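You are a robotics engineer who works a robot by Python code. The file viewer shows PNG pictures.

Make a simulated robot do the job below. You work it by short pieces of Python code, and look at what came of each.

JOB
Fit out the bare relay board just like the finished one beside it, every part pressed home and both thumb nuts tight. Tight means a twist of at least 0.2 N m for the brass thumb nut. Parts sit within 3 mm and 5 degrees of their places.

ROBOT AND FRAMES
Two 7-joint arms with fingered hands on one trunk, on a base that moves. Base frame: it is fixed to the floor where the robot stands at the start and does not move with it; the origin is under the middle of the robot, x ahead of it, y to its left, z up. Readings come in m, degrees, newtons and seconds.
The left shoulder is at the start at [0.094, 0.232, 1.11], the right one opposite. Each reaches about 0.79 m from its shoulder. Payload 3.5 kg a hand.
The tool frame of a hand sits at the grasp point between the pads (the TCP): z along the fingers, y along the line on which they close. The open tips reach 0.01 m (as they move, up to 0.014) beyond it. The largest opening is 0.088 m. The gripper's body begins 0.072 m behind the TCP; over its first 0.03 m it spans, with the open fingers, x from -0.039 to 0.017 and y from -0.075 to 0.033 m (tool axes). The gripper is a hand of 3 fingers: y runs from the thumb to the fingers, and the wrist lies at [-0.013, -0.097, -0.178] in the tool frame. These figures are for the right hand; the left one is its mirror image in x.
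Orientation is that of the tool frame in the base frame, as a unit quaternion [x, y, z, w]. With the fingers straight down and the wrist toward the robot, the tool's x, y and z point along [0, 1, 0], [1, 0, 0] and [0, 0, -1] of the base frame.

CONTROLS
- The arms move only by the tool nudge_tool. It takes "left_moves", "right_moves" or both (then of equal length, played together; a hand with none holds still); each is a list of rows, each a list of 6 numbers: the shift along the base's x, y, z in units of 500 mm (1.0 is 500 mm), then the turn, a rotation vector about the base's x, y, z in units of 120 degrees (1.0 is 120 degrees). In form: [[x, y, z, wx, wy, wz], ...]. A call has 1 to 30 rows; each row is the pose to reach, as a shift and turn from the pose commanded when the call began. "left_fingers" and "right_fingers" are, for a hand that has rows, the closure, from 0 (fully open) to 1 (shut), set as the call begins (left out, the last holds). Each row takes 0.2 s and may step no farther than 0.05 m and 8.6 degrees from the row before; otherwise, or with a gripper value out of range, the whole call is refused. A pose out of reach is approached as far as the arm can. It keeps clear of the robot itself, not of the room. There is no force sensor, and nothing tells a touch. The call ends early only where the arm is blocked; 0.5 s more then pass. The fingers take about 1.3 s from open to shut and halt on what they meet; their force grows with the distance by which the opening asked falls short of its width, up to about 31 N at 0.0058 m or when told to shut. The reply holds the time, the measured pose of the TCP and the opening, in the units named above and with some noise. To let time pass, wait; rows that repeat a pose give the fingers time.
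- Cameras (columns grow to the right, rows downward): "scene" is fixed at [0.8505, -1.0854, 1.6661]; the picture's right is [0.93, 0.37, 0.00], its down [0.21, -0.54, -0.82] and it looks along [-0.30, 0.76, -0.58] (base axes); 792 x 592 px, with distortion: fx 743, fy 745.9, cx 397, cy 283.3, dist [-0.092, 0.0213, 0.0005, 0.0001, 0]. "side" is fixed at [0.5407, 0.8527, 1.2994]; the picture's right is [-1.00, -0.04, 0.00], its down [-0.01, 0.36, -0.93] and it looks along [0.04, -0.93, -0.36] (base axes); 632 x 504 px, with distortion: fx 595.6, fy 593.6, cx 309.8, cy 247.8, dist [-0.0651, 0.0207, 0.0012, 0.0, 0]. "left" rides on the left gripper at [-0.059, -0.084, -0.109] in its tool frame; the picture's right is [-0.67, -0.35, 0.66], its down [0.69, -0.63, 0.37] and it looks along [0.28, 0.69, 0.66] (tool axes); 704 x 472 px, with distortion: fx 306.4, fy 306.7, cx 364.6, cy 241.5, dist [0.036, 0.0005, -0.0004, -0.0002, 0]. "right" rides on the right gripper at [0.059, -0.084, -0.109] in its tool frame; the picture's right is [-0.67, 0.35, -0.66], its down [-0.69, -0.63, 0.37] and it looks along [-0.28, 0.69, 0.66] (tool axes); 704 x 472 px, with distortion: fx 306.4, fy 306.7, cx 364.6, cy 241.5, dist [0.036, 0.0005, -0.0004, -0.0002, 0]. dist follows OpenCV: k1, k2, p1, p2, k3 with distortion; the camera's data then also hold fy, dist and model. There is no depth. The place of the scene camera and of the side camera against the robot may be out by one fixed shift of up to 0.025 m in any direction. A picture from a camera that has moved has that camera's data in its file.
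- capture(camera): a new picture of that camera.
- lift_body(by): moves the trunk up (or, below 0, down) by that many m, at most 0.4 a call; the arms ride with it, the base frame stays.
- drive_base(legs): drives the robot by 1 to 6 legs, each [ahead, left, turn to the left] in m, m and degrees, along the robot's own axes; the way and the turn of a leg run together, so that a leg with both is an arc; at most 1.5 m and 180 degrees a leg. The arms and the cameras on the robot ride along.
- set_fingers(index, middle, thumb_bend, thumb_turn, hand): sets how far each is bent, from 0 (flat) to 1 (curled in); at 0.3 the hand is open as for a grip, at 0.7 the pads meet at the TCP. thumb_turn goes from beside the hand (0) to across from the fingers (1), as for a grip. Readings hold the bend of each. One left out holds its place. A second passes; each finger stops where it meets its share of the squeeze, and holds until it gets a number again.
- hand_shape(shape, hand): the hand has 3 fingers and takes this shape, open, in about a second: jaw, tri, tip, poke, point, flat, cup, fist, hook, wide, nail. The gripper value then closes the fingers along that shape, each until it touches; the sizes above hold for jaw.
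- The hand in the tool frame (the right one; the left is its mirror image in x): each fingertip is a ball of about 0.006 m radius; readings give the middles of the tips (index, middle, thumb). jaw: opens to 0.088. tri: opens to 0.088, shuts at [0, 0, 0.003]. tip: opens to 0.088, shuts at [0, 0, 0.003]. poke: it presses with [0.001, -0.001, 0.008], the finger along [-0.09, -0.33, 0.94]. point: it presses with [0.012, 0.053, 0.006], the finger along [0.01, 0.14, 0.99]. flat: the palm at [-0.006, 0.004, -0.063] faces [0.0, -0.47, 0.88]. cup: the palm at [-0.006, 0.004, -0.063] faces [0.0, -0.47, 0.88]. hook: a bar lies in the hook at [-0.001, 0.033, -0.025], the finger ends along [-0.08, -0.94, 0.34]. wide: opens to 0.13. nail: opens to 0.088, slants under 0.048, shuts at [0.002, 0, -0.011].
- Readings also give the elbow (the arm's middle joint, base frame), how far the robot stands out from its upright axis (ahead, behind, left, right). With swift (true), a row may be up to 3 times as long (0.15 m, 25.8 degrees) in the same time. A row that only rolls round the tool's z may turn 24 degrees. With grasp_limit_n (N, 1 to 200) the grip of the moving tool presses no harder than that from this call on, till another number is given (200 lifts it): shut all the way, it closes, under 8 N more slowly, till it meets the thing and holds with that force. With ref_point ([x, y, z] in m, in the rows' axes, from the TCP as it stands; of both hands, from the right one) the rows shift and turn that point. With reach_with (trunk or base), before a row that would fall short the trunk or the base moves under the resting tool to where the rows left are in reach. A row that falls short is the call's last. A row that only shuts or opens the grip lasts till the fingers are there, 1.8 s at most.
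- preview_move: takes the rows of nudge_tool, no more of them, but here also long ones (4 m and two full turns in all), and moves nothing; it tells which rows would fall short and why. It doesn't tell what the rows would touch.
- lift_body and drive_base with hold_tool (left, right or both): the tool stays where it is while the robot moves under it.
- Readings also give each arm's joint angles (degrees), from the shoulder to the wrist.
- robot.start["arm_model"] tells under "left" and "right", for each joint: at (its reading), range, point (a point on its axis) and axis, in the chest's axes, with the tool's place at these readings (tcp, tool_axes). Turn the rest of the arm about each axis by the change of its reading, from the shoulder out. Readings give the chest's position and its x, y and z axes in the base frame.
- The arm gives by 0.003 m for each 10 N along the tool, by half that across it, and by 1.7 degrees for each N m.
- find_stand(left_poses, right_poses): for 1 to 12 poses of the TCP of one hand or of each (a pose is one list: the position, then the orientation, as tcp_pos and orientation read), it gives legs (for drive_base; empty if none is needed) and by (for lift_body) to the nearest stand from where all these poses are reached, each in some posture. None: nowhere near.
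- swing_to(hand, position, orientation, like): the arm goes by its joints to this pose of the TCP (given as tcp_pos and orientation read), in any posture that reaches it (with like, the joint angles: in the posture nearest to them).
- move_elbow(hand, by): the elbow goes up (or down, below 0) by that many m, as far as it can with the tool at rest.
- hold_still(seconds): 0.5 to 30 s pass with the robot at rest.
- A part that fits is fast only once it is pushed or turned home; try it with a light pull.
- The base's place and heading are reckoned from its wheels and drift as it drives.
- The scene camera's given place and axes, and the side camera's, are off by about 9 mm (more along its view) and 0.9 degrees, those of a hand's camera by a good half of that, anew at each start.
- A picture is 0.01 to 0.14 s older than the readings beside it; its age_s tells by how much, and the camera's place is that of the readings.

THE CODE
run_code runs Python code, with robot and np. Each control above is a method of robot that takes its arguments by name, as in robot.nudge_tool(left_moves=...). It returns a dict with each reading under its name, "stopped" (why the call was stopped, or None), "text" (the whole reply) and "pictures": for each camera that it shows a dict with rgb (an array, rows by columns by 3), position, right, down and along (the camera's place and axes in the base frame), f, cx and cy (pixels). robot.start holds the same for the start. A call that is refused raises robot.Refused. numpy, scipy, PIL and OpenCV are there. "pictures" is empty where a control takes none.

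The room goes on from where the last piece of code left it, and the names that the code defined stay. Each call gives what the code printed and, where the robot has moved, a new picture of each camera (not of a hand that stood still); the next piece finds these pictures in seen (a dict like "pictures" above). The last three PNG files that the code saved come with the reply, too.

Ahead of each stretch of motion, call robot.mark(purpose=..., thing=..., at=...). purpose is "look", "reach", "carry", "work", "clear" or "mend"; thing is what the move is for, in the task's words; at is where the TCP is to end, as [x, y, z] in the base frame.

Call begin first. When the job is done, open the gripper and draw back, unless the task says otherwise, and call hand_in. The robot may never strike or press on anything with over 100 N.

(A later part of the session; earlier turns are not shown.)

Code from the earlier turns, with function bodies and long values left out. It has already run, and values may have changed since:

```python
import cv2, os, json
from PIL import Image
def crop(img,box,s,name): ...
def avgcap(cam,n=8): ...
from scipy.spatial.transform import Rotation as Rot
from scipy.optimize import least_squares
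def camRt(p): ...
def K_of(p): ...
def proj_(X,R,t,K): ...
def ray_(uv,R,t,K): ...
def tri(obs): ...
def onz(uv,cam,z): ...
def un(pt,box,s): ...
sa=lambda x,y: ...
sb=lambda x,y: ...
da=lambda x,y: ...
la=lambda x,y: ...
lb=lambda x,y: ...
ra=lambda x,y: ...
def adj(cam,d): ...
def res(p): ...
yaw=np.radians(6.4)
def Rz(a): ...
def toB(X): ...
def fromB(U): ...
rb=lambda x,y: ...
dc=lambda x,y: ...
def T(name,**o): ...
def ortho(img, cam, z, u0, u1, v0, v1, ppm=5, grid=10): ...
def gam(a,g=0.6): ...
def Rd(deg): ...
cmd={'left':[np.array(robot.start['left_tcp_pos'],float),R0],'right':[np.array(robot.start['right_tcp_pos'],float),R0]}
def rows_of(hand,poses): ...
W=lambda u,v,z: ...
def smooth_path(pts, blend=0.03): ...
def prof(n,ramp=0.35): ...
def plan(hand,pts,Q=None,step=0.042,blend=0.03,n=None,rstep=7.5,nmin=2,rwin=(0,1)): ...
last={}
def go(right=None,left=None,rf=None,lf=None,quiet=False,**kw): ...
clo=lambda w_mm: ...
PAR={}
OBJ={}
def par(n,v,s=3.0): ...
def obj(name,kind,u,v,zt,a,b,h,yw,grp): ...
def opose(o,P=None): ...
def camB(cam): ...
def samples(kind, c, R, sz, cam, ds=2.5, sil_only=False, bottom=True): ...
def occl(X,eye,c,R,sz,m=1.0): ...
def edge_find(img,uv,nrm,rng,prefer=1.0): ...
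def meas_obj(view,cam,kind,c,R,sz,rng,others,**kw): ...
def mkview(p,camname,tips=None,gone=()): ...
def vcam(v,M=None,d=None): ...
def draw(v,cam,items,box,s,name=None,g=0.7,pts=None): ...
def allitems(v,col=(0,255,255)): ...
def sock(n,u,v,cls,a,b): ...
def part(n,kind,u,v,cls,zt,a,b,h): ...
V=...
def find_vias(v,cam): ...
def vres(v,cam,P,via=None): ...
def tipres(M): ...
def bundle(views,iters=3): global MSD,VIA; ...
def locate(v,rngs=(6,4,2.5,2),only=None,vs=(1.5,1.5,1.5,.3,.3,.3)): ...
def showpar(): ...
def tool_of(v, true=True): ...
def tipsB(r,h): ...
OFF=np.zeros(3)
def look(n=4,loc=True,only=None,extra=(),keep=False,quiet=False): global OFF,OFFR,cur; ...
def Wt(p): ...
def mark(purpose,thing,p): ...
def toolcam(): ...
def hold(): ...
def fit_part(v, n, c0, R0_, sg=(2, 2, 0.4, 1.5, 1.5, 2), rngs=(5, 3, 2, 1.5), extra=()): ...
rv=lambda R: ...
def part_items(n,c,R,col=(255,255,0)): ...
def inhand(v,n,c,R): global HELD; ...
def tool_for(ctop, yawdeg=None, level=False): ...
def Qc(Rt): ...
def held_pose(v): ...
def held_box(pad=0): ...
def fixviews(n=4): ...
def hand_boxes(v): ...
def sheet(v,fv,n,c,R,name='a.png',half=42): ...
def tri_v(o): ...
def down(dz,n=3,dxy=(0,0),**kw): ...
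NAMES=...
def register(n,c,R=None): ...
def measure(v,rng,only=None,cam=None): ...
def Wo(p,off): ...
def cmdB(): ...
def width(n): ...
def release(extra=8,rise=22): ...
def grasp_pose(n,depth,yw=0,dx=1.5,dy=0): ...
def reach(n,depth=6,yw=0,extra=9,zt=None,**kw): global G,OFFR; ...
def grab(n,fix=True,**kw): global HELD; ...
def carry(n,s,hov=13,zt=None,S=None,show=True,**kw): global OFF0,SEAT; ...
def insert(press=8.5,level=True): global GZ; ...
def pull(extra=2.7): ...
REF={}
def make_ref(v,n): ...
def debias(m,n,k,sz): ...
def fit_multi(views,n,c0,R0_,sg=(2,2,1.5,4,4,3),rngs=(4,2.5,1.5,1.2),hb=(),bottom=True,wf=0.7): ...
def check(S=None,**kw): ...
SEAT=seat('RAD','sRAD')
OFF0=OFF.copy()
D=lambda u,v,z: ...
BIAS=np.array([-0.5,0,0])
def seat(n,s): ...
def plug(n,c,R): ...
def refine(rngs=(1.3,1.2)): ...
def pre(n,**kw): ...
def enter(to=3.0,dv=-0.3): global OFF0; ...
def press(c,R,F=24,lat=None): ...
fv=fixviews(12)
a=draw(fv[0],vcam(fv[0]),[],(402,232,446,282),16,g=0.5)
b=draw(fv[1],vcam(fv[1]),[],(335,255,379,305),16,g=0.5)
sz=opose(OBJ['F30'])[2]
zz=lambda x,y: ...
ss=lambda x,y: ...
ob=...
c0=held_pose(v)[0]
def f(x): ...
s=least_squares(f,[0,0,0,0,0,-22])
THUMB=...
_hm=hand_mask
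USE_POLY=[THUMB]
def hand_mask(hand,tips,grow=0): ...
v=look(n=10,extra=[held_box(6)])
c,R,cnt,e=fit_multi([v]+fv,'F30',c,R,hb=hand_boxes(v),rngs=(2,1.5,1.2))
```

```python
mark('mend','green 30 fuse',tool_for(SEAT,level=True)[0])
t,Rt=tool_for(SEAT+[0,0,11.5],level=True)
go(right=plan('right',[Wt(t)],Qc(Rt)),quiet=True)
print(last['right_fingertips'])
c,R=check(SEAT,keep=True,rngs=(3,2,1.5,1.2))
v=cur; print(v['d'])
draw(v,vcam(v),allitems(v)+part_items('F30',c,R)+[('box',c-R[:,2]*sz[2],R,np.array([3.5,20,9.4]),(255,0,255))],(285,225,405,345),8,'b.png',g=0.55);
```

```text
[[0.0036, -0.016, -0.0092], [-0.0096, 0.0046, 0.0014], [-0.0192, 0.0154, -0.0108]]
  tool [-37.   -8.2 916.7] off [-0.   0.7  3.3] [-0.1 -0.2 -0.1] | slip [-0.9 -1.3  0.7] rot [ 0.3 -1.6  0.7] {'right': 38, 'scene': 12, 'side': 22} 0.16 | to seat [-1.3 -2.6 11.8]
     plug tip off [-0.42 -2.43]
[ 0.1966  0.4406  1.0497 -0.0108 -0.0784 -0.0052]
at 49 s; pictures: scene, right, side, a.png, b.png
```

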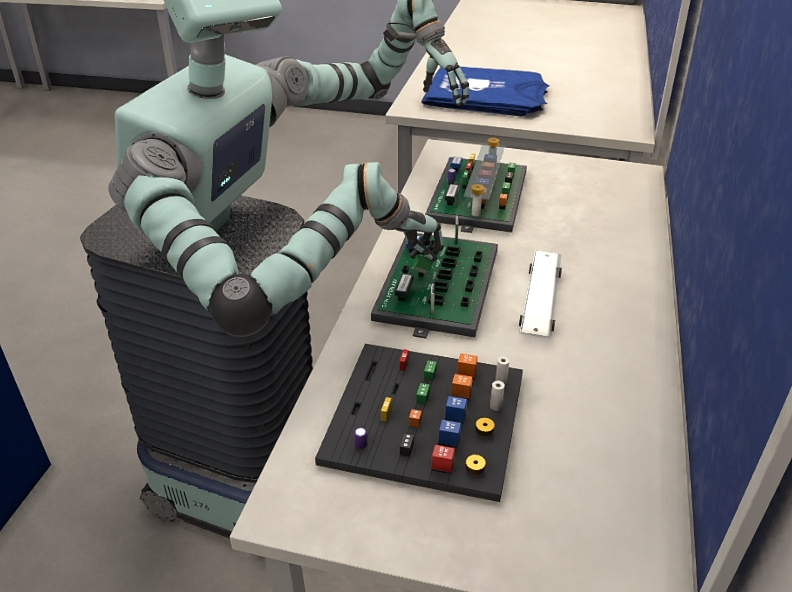

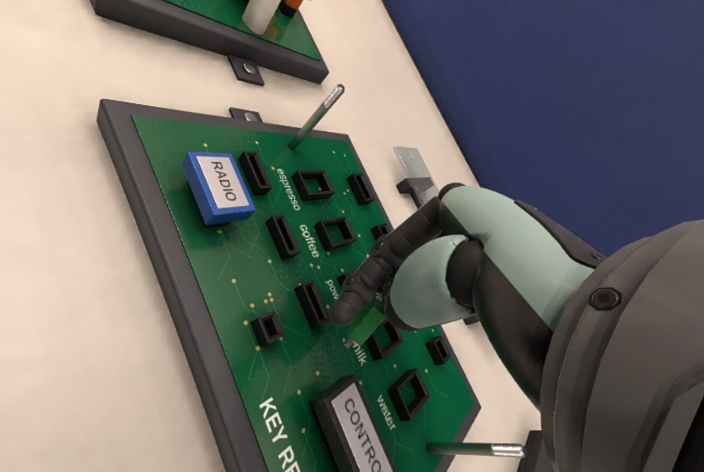

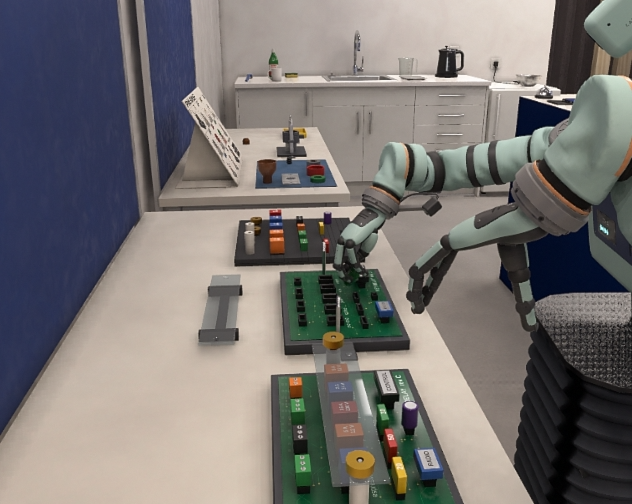

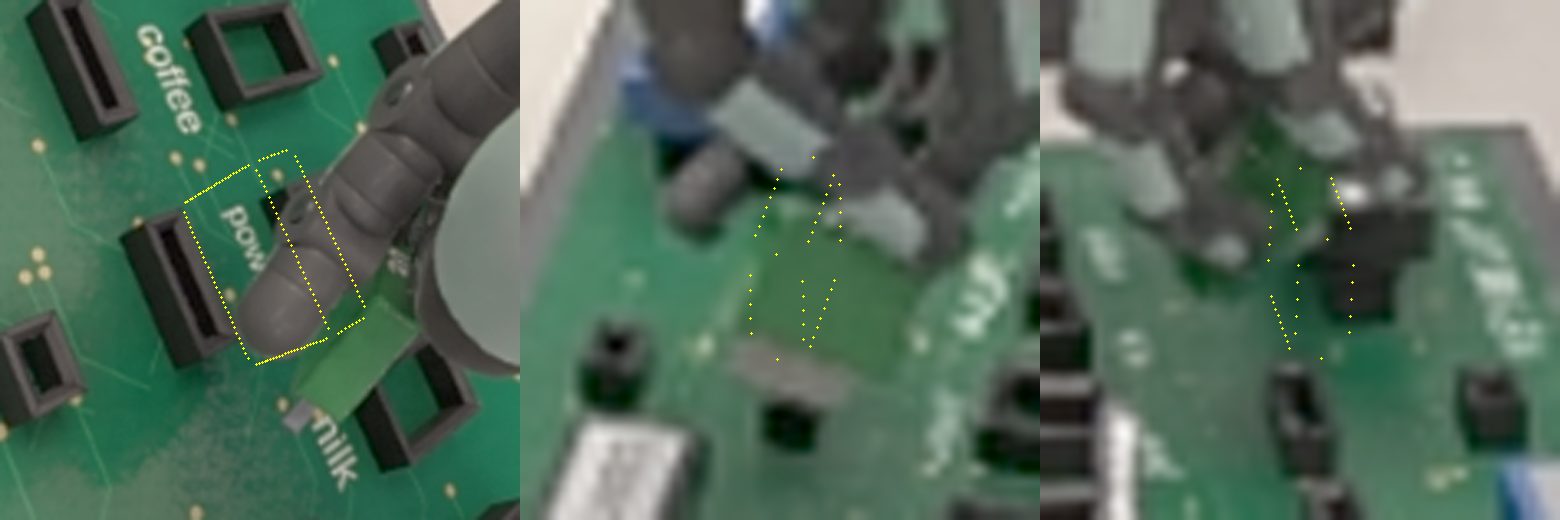

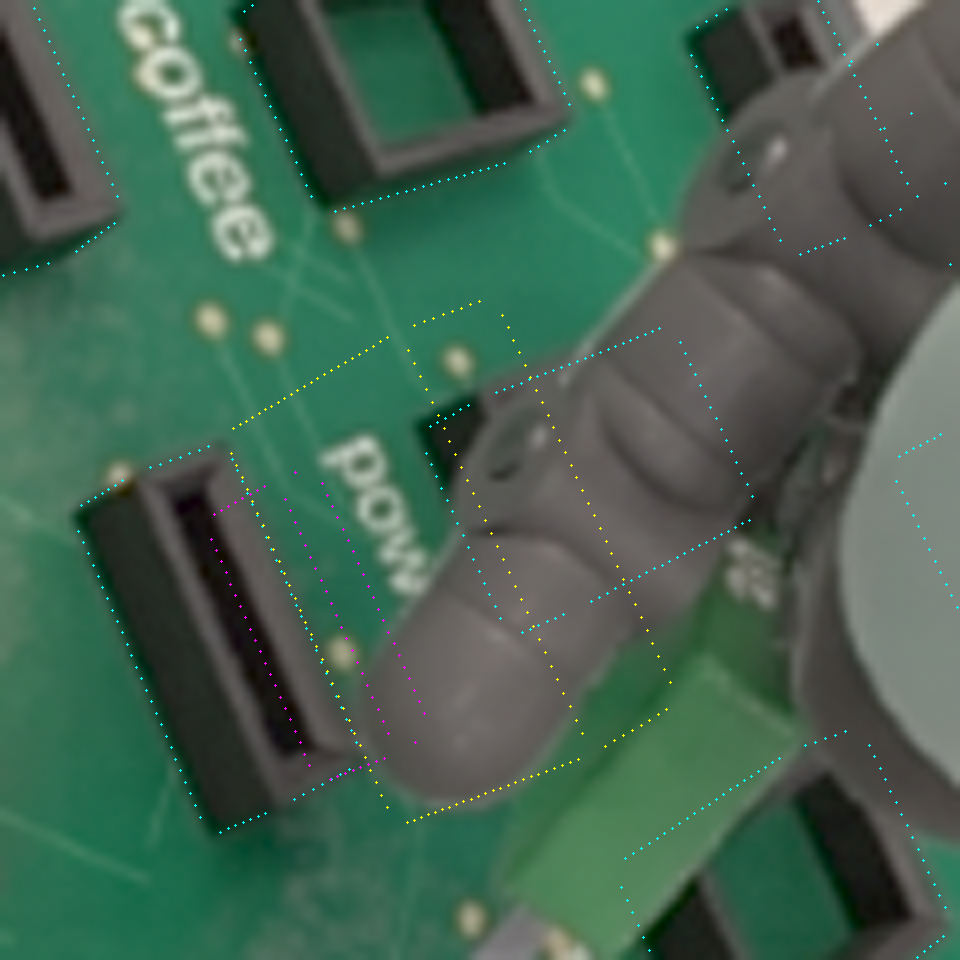

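```python
USE_POLY.clear(); V.pop()
print(last['text'])
A={c:avgcap(c,10) for c in('right','scene','side','left')}
crop(gam(A['right']['rgb'],.55),(290,230,450,400),6,'a.png')
a=cv2.resize(gam(A['scene']['rgb'],.5)[225:295,390:455],None,fx=12,fy=12,interpolation=cv2.INTER_CUBIC)
b=cv2.resize(gam(A['side']['rgb'],.5)[240:310,325:390],None,fx=12,fy=12,interpolation=cv2.INTER_CUBIC)
Image.fromarray(np.hstack([a,b])).save('b.png')
crop(gam(A['left']['rgb'],.55),(460,0,680,130),5,'c.png')
```

```text
time_s: 49.5
left_tcp_pos: [0.4177, 0.3616, 1.0612]
left_orientation: [0.843, 0.538, 0.0, 0.002]
left_grip_width: 0.0878
left_shape: jaw
left_bend: [0.3, 0.3, 0.3, 0.97]
left_fingertips: [[-0.0052, 0.0497, 0.0021], [0.0081, 0.0493, 0.0022], [0.0001, -0.0504, 0.0005]]
left_joint angles: [33.6, 69.2, 28.6, 121.1, 137.2, -134.2, 61.9]
left_elbow: [0.1869, 0.5118, 1.0125]
right_tcp_pos: [0.5101, -0.0396, 0.9151]
right_orientation: [0.445, 0.895, 0.03, 0.005]
right_grip_width: 0.0
right_shape: jaw
right_bend: [0.8, 0.71, 0.8, 1.0]
right_fingertips: [[0.0036, -0.016, -0.0092], [-0.0096, 0.0046, 0.0014], [-0.0192, 0.0154, -0.0108]]
right_joint angles: [71.2, 46.6, -48.4, 116.0, 79.7, -88.6, 66.6]
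right_elbow: [0.3468, -0.3802, 1.0182]
right joints allow a turn about the tool's z of: [70.0, -120.0]
trunk travel left (down, up): [-0.175, 0.28]
robot x, y, heading: [0.0002, 0.0009, -0.3]
stands out: [0.553, 0.23, 0.589, 0.449]
chest position: [0.0351, 0.0015, 1.0941]
chest axes: [[0.9781, -0.0002, -0.2081], [0.0, 1.0, -0.0009], [0.2081, 0.0009, 0.9781]]
at 49 s; pictures: a.png, b.png, c.png
```

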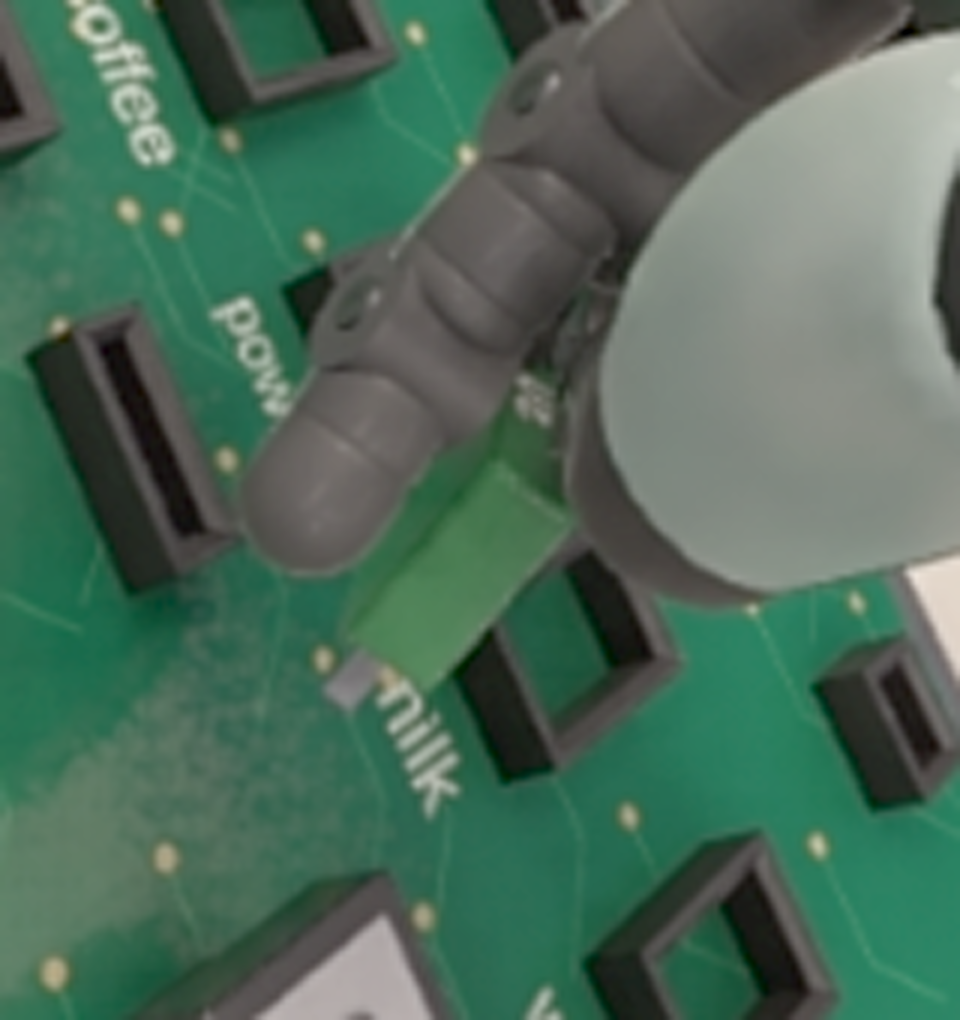

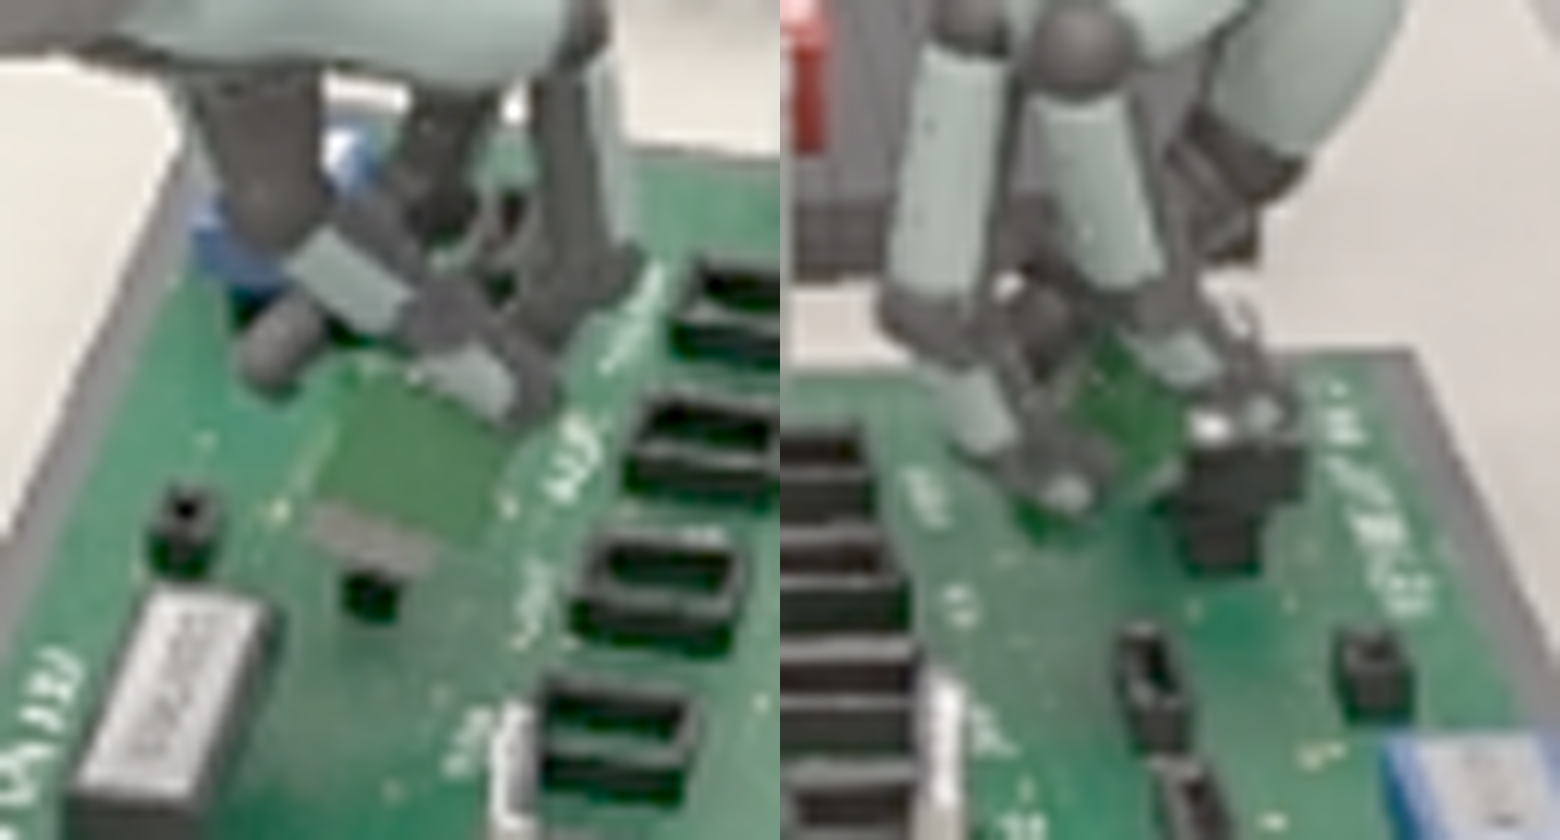

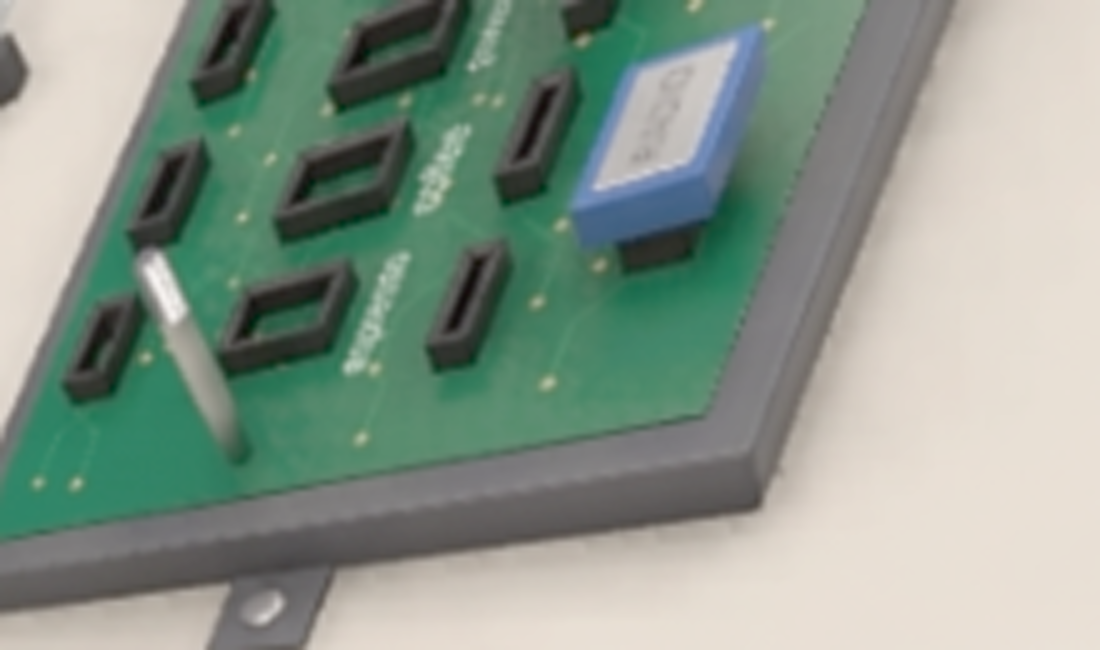

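```python
v=look(n=10,extra=[(cur['t']+[0,-15,10],np.eye(3),np.array([60,70,45]))]); fv=fixviews(12)
zz=lambda x,y:un((x,y),(290,230),6); sc=lambda x,y:un((x,y),(390,225),12)
# near end = the fuse's -v end; top corners, bottom corners
ob=[(v,(.5,-.5,0),zz(572,518)),(v,(-.5,-.5,0),zz(500,462)),(v,(-.5,-.5,-1),zz(345,638)),(v,(.5,-.5,-1),zz(425,695)),
    (fv[0],(.5,-.5,0),sc(350,378)),(fv[0],(.5,-.5,-1),sc(308,492)),(fv[0],(.5,.5,-1),sc(470,548)),(fv[0],(.5,.5,0),sc(515,432))]
c0=v['t']+[5,-15,5]
def f(x):
    R=Rot.from_rotvec(np.radians(x[3:])).as_matrix()
    return np.concatenate([proj_(c0+x[:3]+R@(np.array(L)*sz),*vcam(w))[0]-uv for w,L,uv in ob])
s=least_squares(f,[0,0,0,0,0,-90]); print(s.x,np.round(s.fun,1))
c=c0+s.x[:3]; R=Rot.from_rotvec(np.radians(s.x[3:])).as_matrix()
print(c,Rot.from_matrix(R).as_euler('ZYX',degrees=True),R,'plug',plug('F30',c,R))
tipsw=v['t']+v['tips']@v['Rt'].T; print('tips in fuse frame',(tipsw-c)@R,tipsw)
sheet(v,fv,'F30',c,R,half=35)
```

```text
look (579, 0.17) tool [-37.   -8.2 916.6] vis-nom [ 1.  -0.4 -0.6] off [-0.   0.6  3.2] [-0.07 -0.22 -0.08] tcp-reading [-2.1  0.  -1.5]
[  4.7866   7.3815   4.4315 -31.7869   5.2166 -59.3729] [ 1.3  0.4 -1.  -0.2 -0.7  0.2  0.   0.1  1.3 -0.6 -0.  -0.  -0.2 -0.1  0.9 -0.4]
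[-27.1654 -15.8417 926.0727] [-58.1417 -10.6195 -29.0241] [[ 0.5188  0.7899  0.327 ]
 [-0.8348  0.3856  0.393 ]
 [ 0.1843 -0.4769  0.8594]] plug [-36.9256 -27.5692 900.4231]
tips in fuse frame [[-15.388  -18.9668  -8.5759]
 [ -3.9018   5.0952  -8.7917]
 [  8.2702   8.5489   5.2637]] [[-52.9346 -13.679  924.9111]
 [-28.0402 -14.0744 915.368 ]
 [-14.401  -17.381  928.0439]]
at 49 s; pictures: a.png
```

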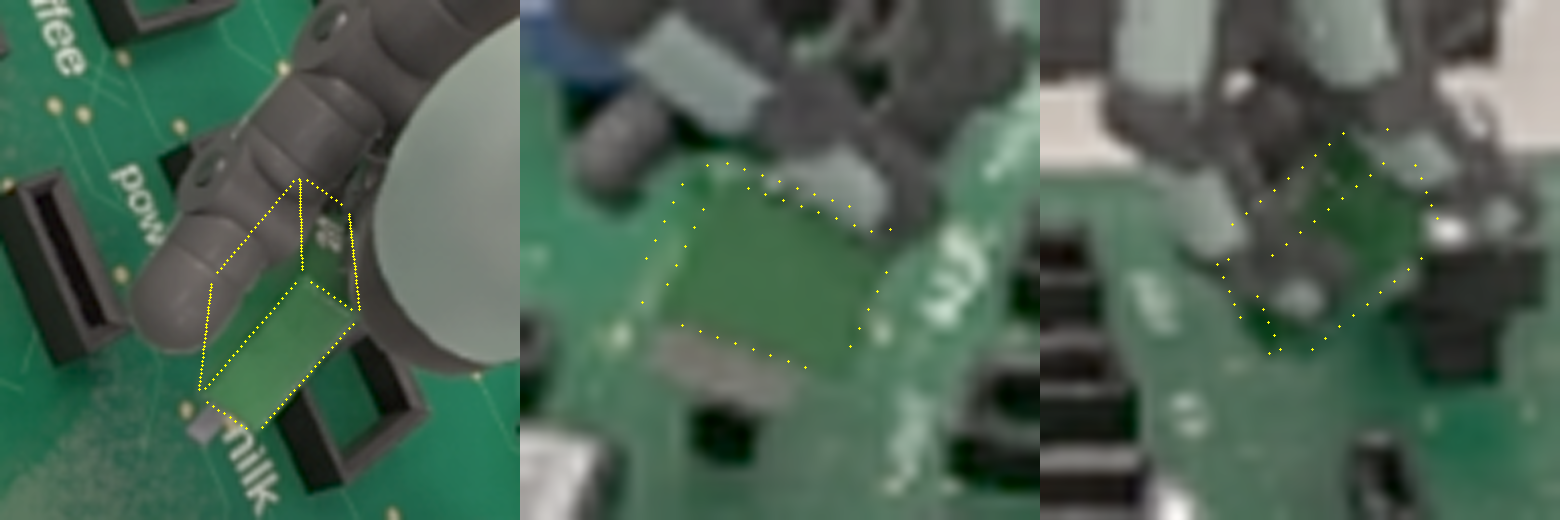

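```python
POLY2=np.array([zz(*p) for p in [(232,490),(262,425),(302,370),(307,325),(395,232),(472,155),(590,0),(960,0),(960,575),(750,615),(655,605),(578,535),(560,470),(563,385),(522,368),(497,425),(447,462),(407,517),(365,568),(300,587),(247,556)]])
def hand_mask(hand,tips,grow=0):
    if not USE_POLY: return _hm(hand,tips,grow)
    m=np.zeros((472,704),np.uint8)
    cv2.fillPoly(m,[np.array([(420,225),(436,184),(470,178),(525,198),(600,250),(650,224),(704,214),(704,472),(550,472),(536,370),(470,330),(420,330)])],1)
    cv2.fillPoly(m,[np.round(USE_POLY[0]).astype(np.int32)],1); return m
USE_POLY[:]=[POLY2]
v=look(n=10,extra=[(c,R,sz+[3,3,12])])
_hb=hand_boxes
def tip_boxes(v): return [(v['t']+v['Rt']@p+[0,0,9],np.eye(3),np.array([15,15,16.])) for p in v['tips']]
c2,R2,cnt,e=fit_multi([v]+fv,'F30',c,R,hb=tip_boxes(v),sg=(3,3,3,4,4,4),rngs=(2,1.5,1.2)); print(c2-c,Rot.from_matrix(R2).as_euler('ZYX',degrees=True),cnt,e)
print('tips in fuse frame',(tipsw-c2)@R2)
inhand(v,'F30',c2,R2); sheet(v,fv,'F30',c2,R2,half=30)
draw(v,vcam(v),part_items('F30',c2,R2)+[('box',c2-R2[:,2]*sz[2],R2,np.array([3.5,20,9.4]),(255,0,255))],(300,250,420,370),8,'b.png',g=0.55)
t,Rt=tool_for(SEAT+[0,0,14],level=True); print(t,Rt,'wrist',t+Rt@[-13,-97,-178],'cam',t+Rt@[59,-84,-109])
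ps=plan('right',[Wt(t)],Qc(Rt),rstep=8.3); print(len(ps)); print(robot.preview_move(right_moves=rows_of('right',ps))['text'])
```

```text
look (715, 0.17) tool [-37.   -8.2 916.7] vis-nom [ 1.  -0.4 -0.6] off [-0.   0.7  3.2] [-0.08 -0.21 -0.08] tcp-reading [-2.1  0.  -1.6]
[ 0.1712  0.2387 -0.1787] [-56.3015 -10.7618 -28.2735] {'right': 77, 'scene': 29, 'side': 21} 0.19
tips in fuse frame [[-15.8952 -19.024   -7.9376]
 [ -3.7849   4.7149  -8.8131]
 [  8.7188   8.1067   4.9634]]
[-50.5722  -4.2555 916.8908] [[-0.9777  0.0594 -0.2014]
 [-0.0543  0.8548  0.5161]
 [ 0.2028  0.5156 -0.8325]] wrist [  -7.7777 -178.3325 1012.4305] cam [ -91.2965 -135.5214  976.2946]
11
every row is in reach
right fingertips at the last pose, as now bent (base frame): [[0.498, -0.054, 0.916], [0.506, -0.029, 0.915], [0.517, -0.025, 0.929]]
at 49 s; pictures: scene, side, a.png, b.png
```

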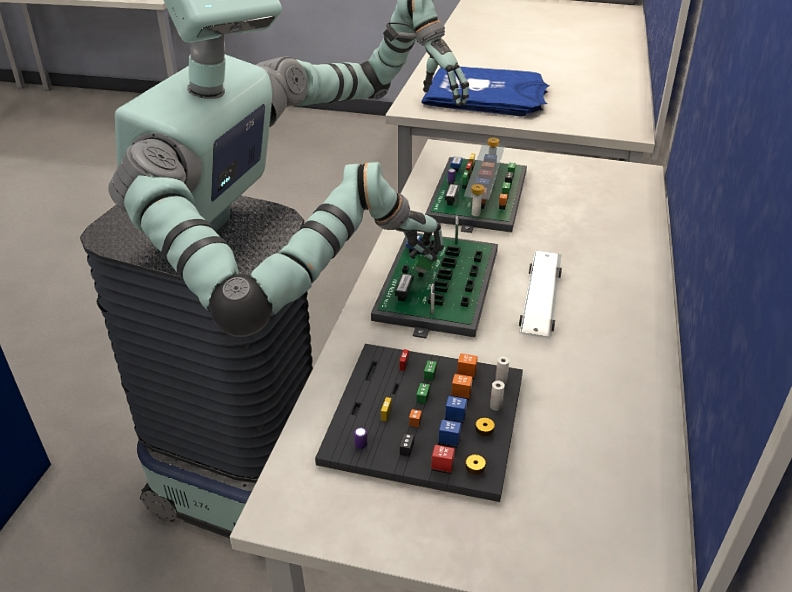

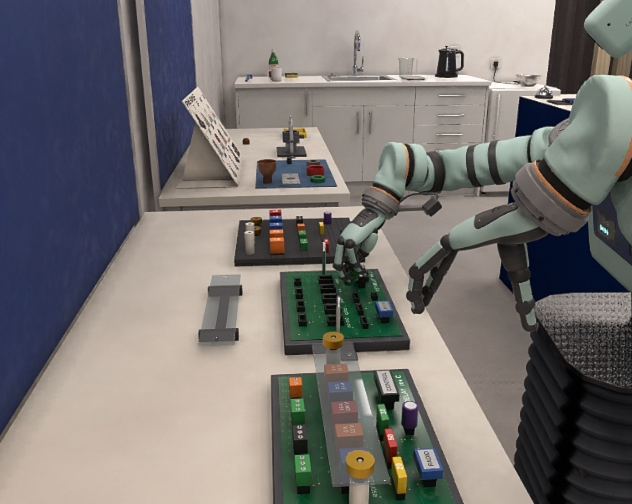

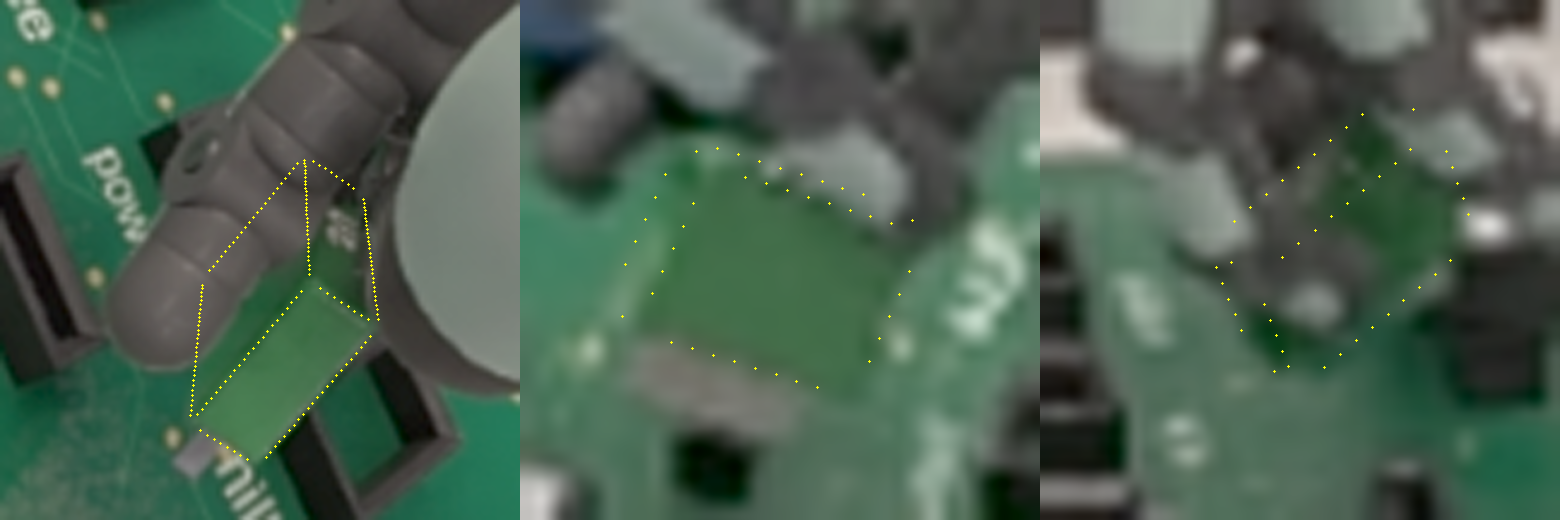

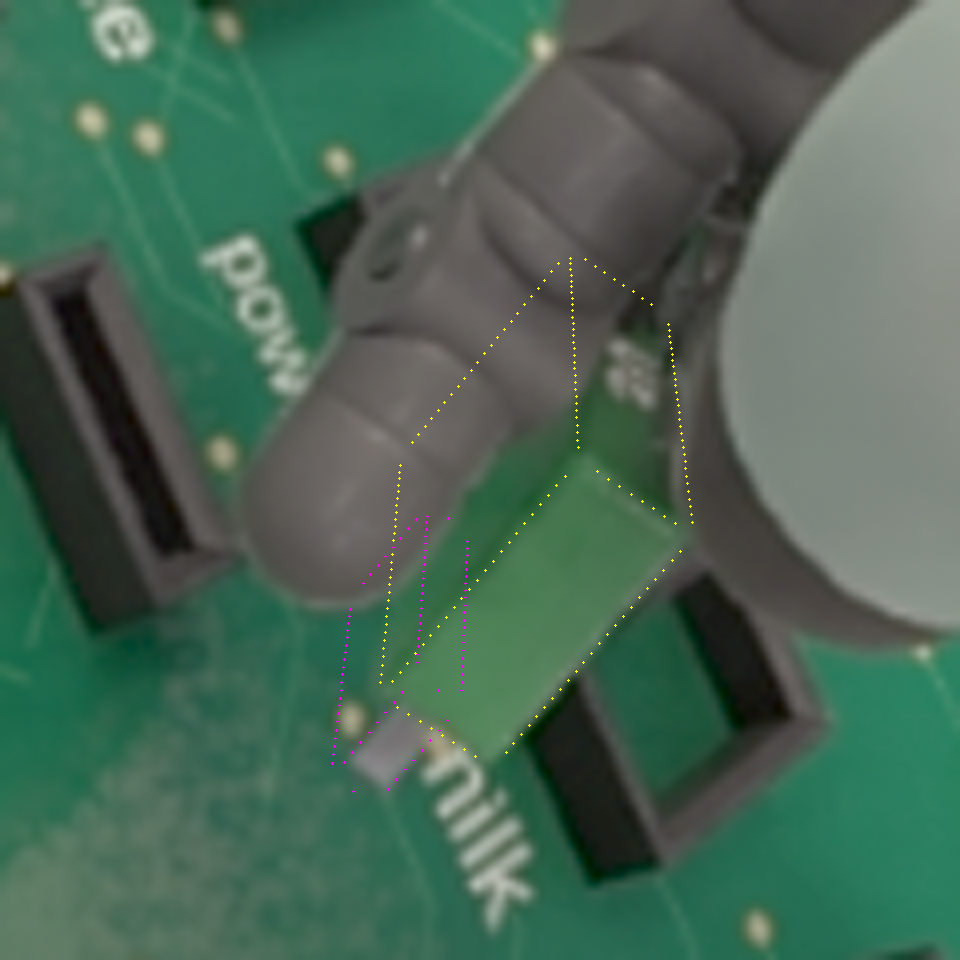

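```python
mark('mend','green 30 fuse',t)
go(right=ps)
print(last['right_fingertips'],last['right_bend'])
def held_box(pad=0):
    o=opose(OBJ[HELD['n']]); t=toB(cmd['right'][0])[0]*1000+OFF; Rt=Rz(yaw).T@cmd['right'][1].as_matrix()
    return (t+Rt@HELD['c'],Rt@HELD['R'],o[2]+[2,2,9+pad])
hand_boxes=tip_boxes
c,R=check(SEAT,keep=True,rngs=(4,3,2,1.5,1.2)); v=cur; print(v['d'])
draw(v,vcam(v),allitems(v)+part_items('F30',c,R)+[('box',c-R[:,2]*sz[2],R,np.array([3.5,20,9.4]),(255,0,255))],(300,250,420,370),8,'b.png',g=0.55);
```

```text
t=52.2 stop None cmdB [-50.6  -4.9 913.6] err [0.5 2.4 1.7] rot [0.09 0.09 0.33] w 0.0
[[0.0031, -0.0189, -0.0087], [-0.0061, 0.0017, 0.0014], [-0.0133, 0.0171, -0.0091]] [0.8, 0.72, 0.74, 1.0]
  tool [-50.2  -3.2 916.5] off [0.4 1.8 2.8] [ 0.1 -0.1  0.1] | slip [-0.6 -2.3 -0.3] rot [-10.8   1.4  -4.5] {'right': 67, 'scene': 17, 'side': 10} 0.2 | to seat [-0.2 -1.2 13.2]
     plug tip off [-1.12 -6.75]
[0.0699 0.5188 0.0869 0.0478 0.0416 0.1386]
at 52 s; pictures: scene, right, side, a.png, b.png
```

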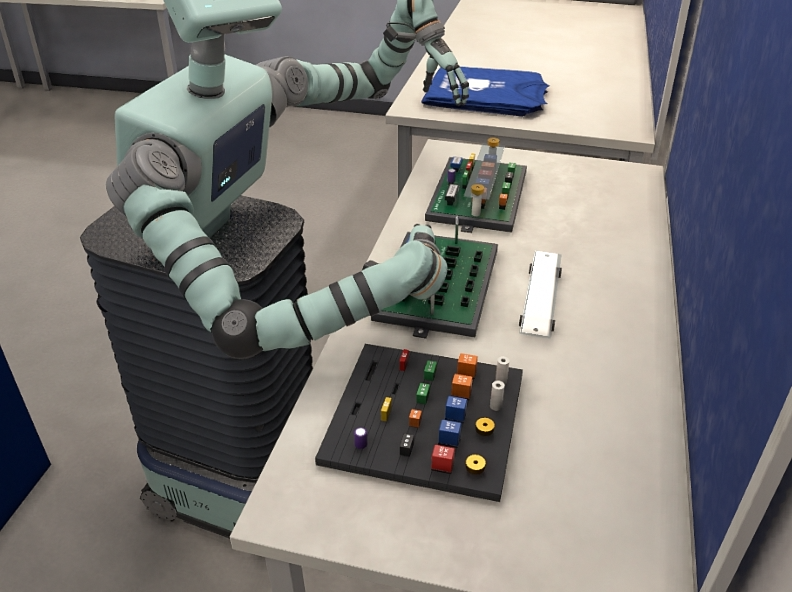

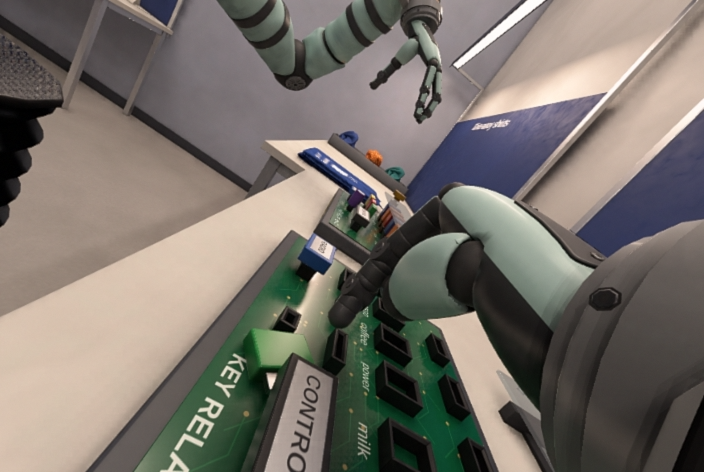

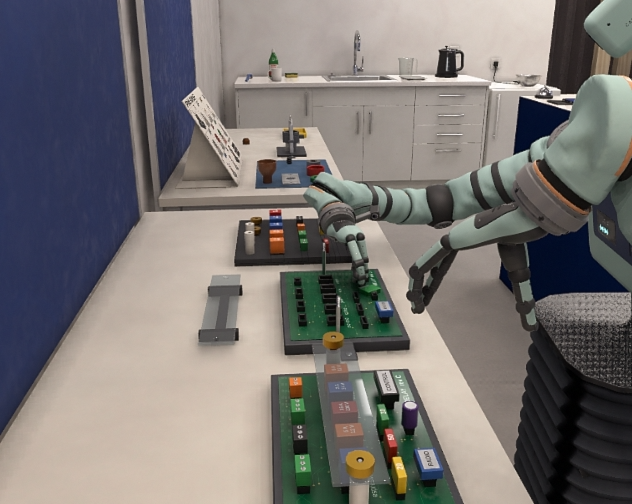

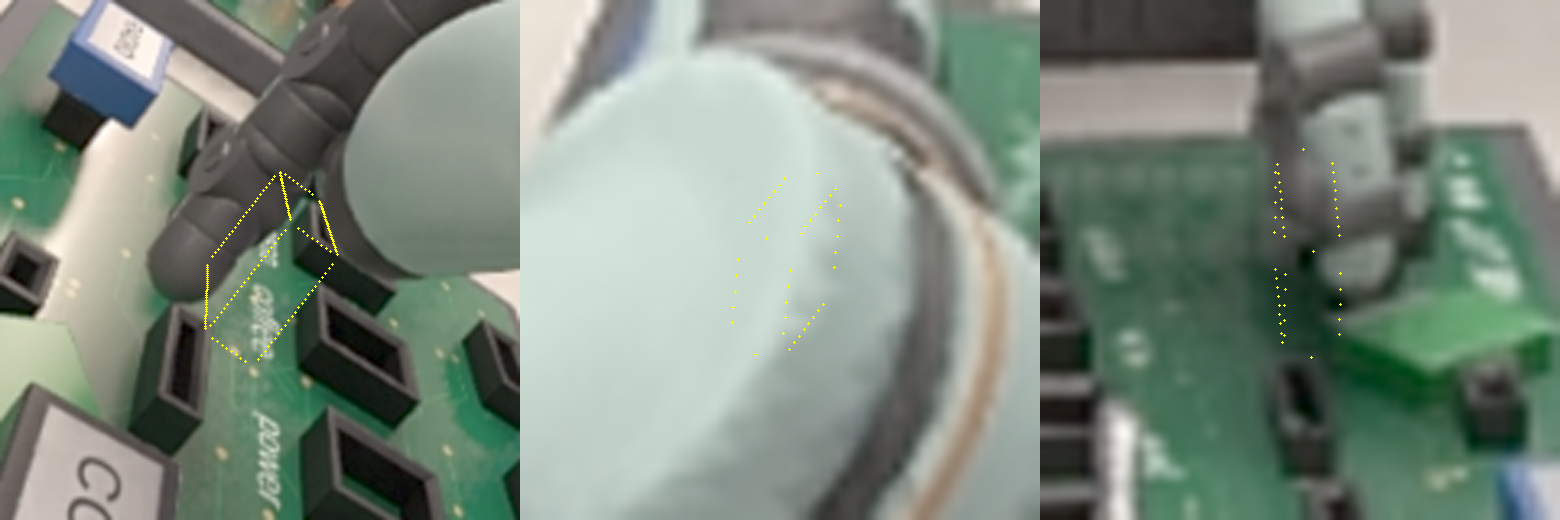

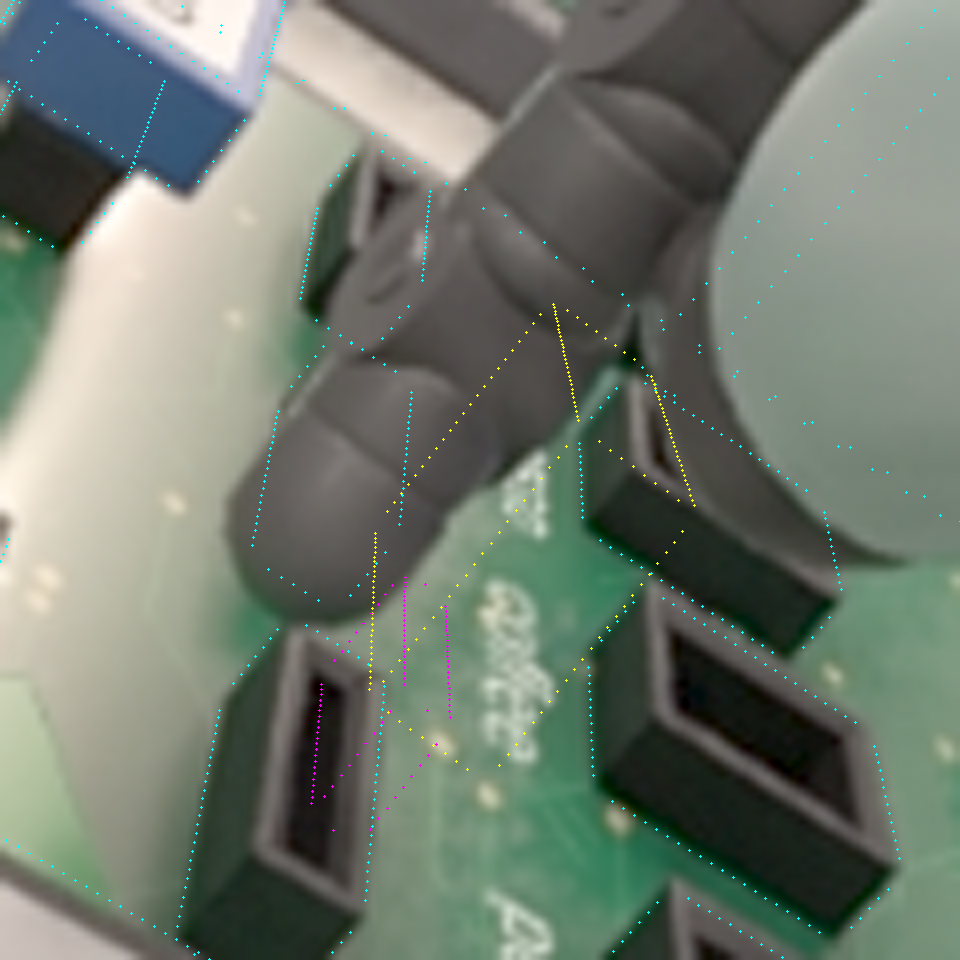

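```python
V.pop(); USE_POLY.clear(); hand_boxes=_hb
vlow=cur; fv=fixviews(12); vl=mkview(avgcap('left',8),'left'); vl['mask']=V[4]['mask']
crop(gam(vlow['rgb'],.7),(225,290,345,410),8,'a.png')
crop(gam(fv[1]['rgb'],.6),(348,265,398,310),20,'b.png')
crop(gam(fv[0]['rgb'],.6),(360,220,480,330),8,'c.png')
```

```text
at 52 s; pictures: a.png, b.png, c.png
```

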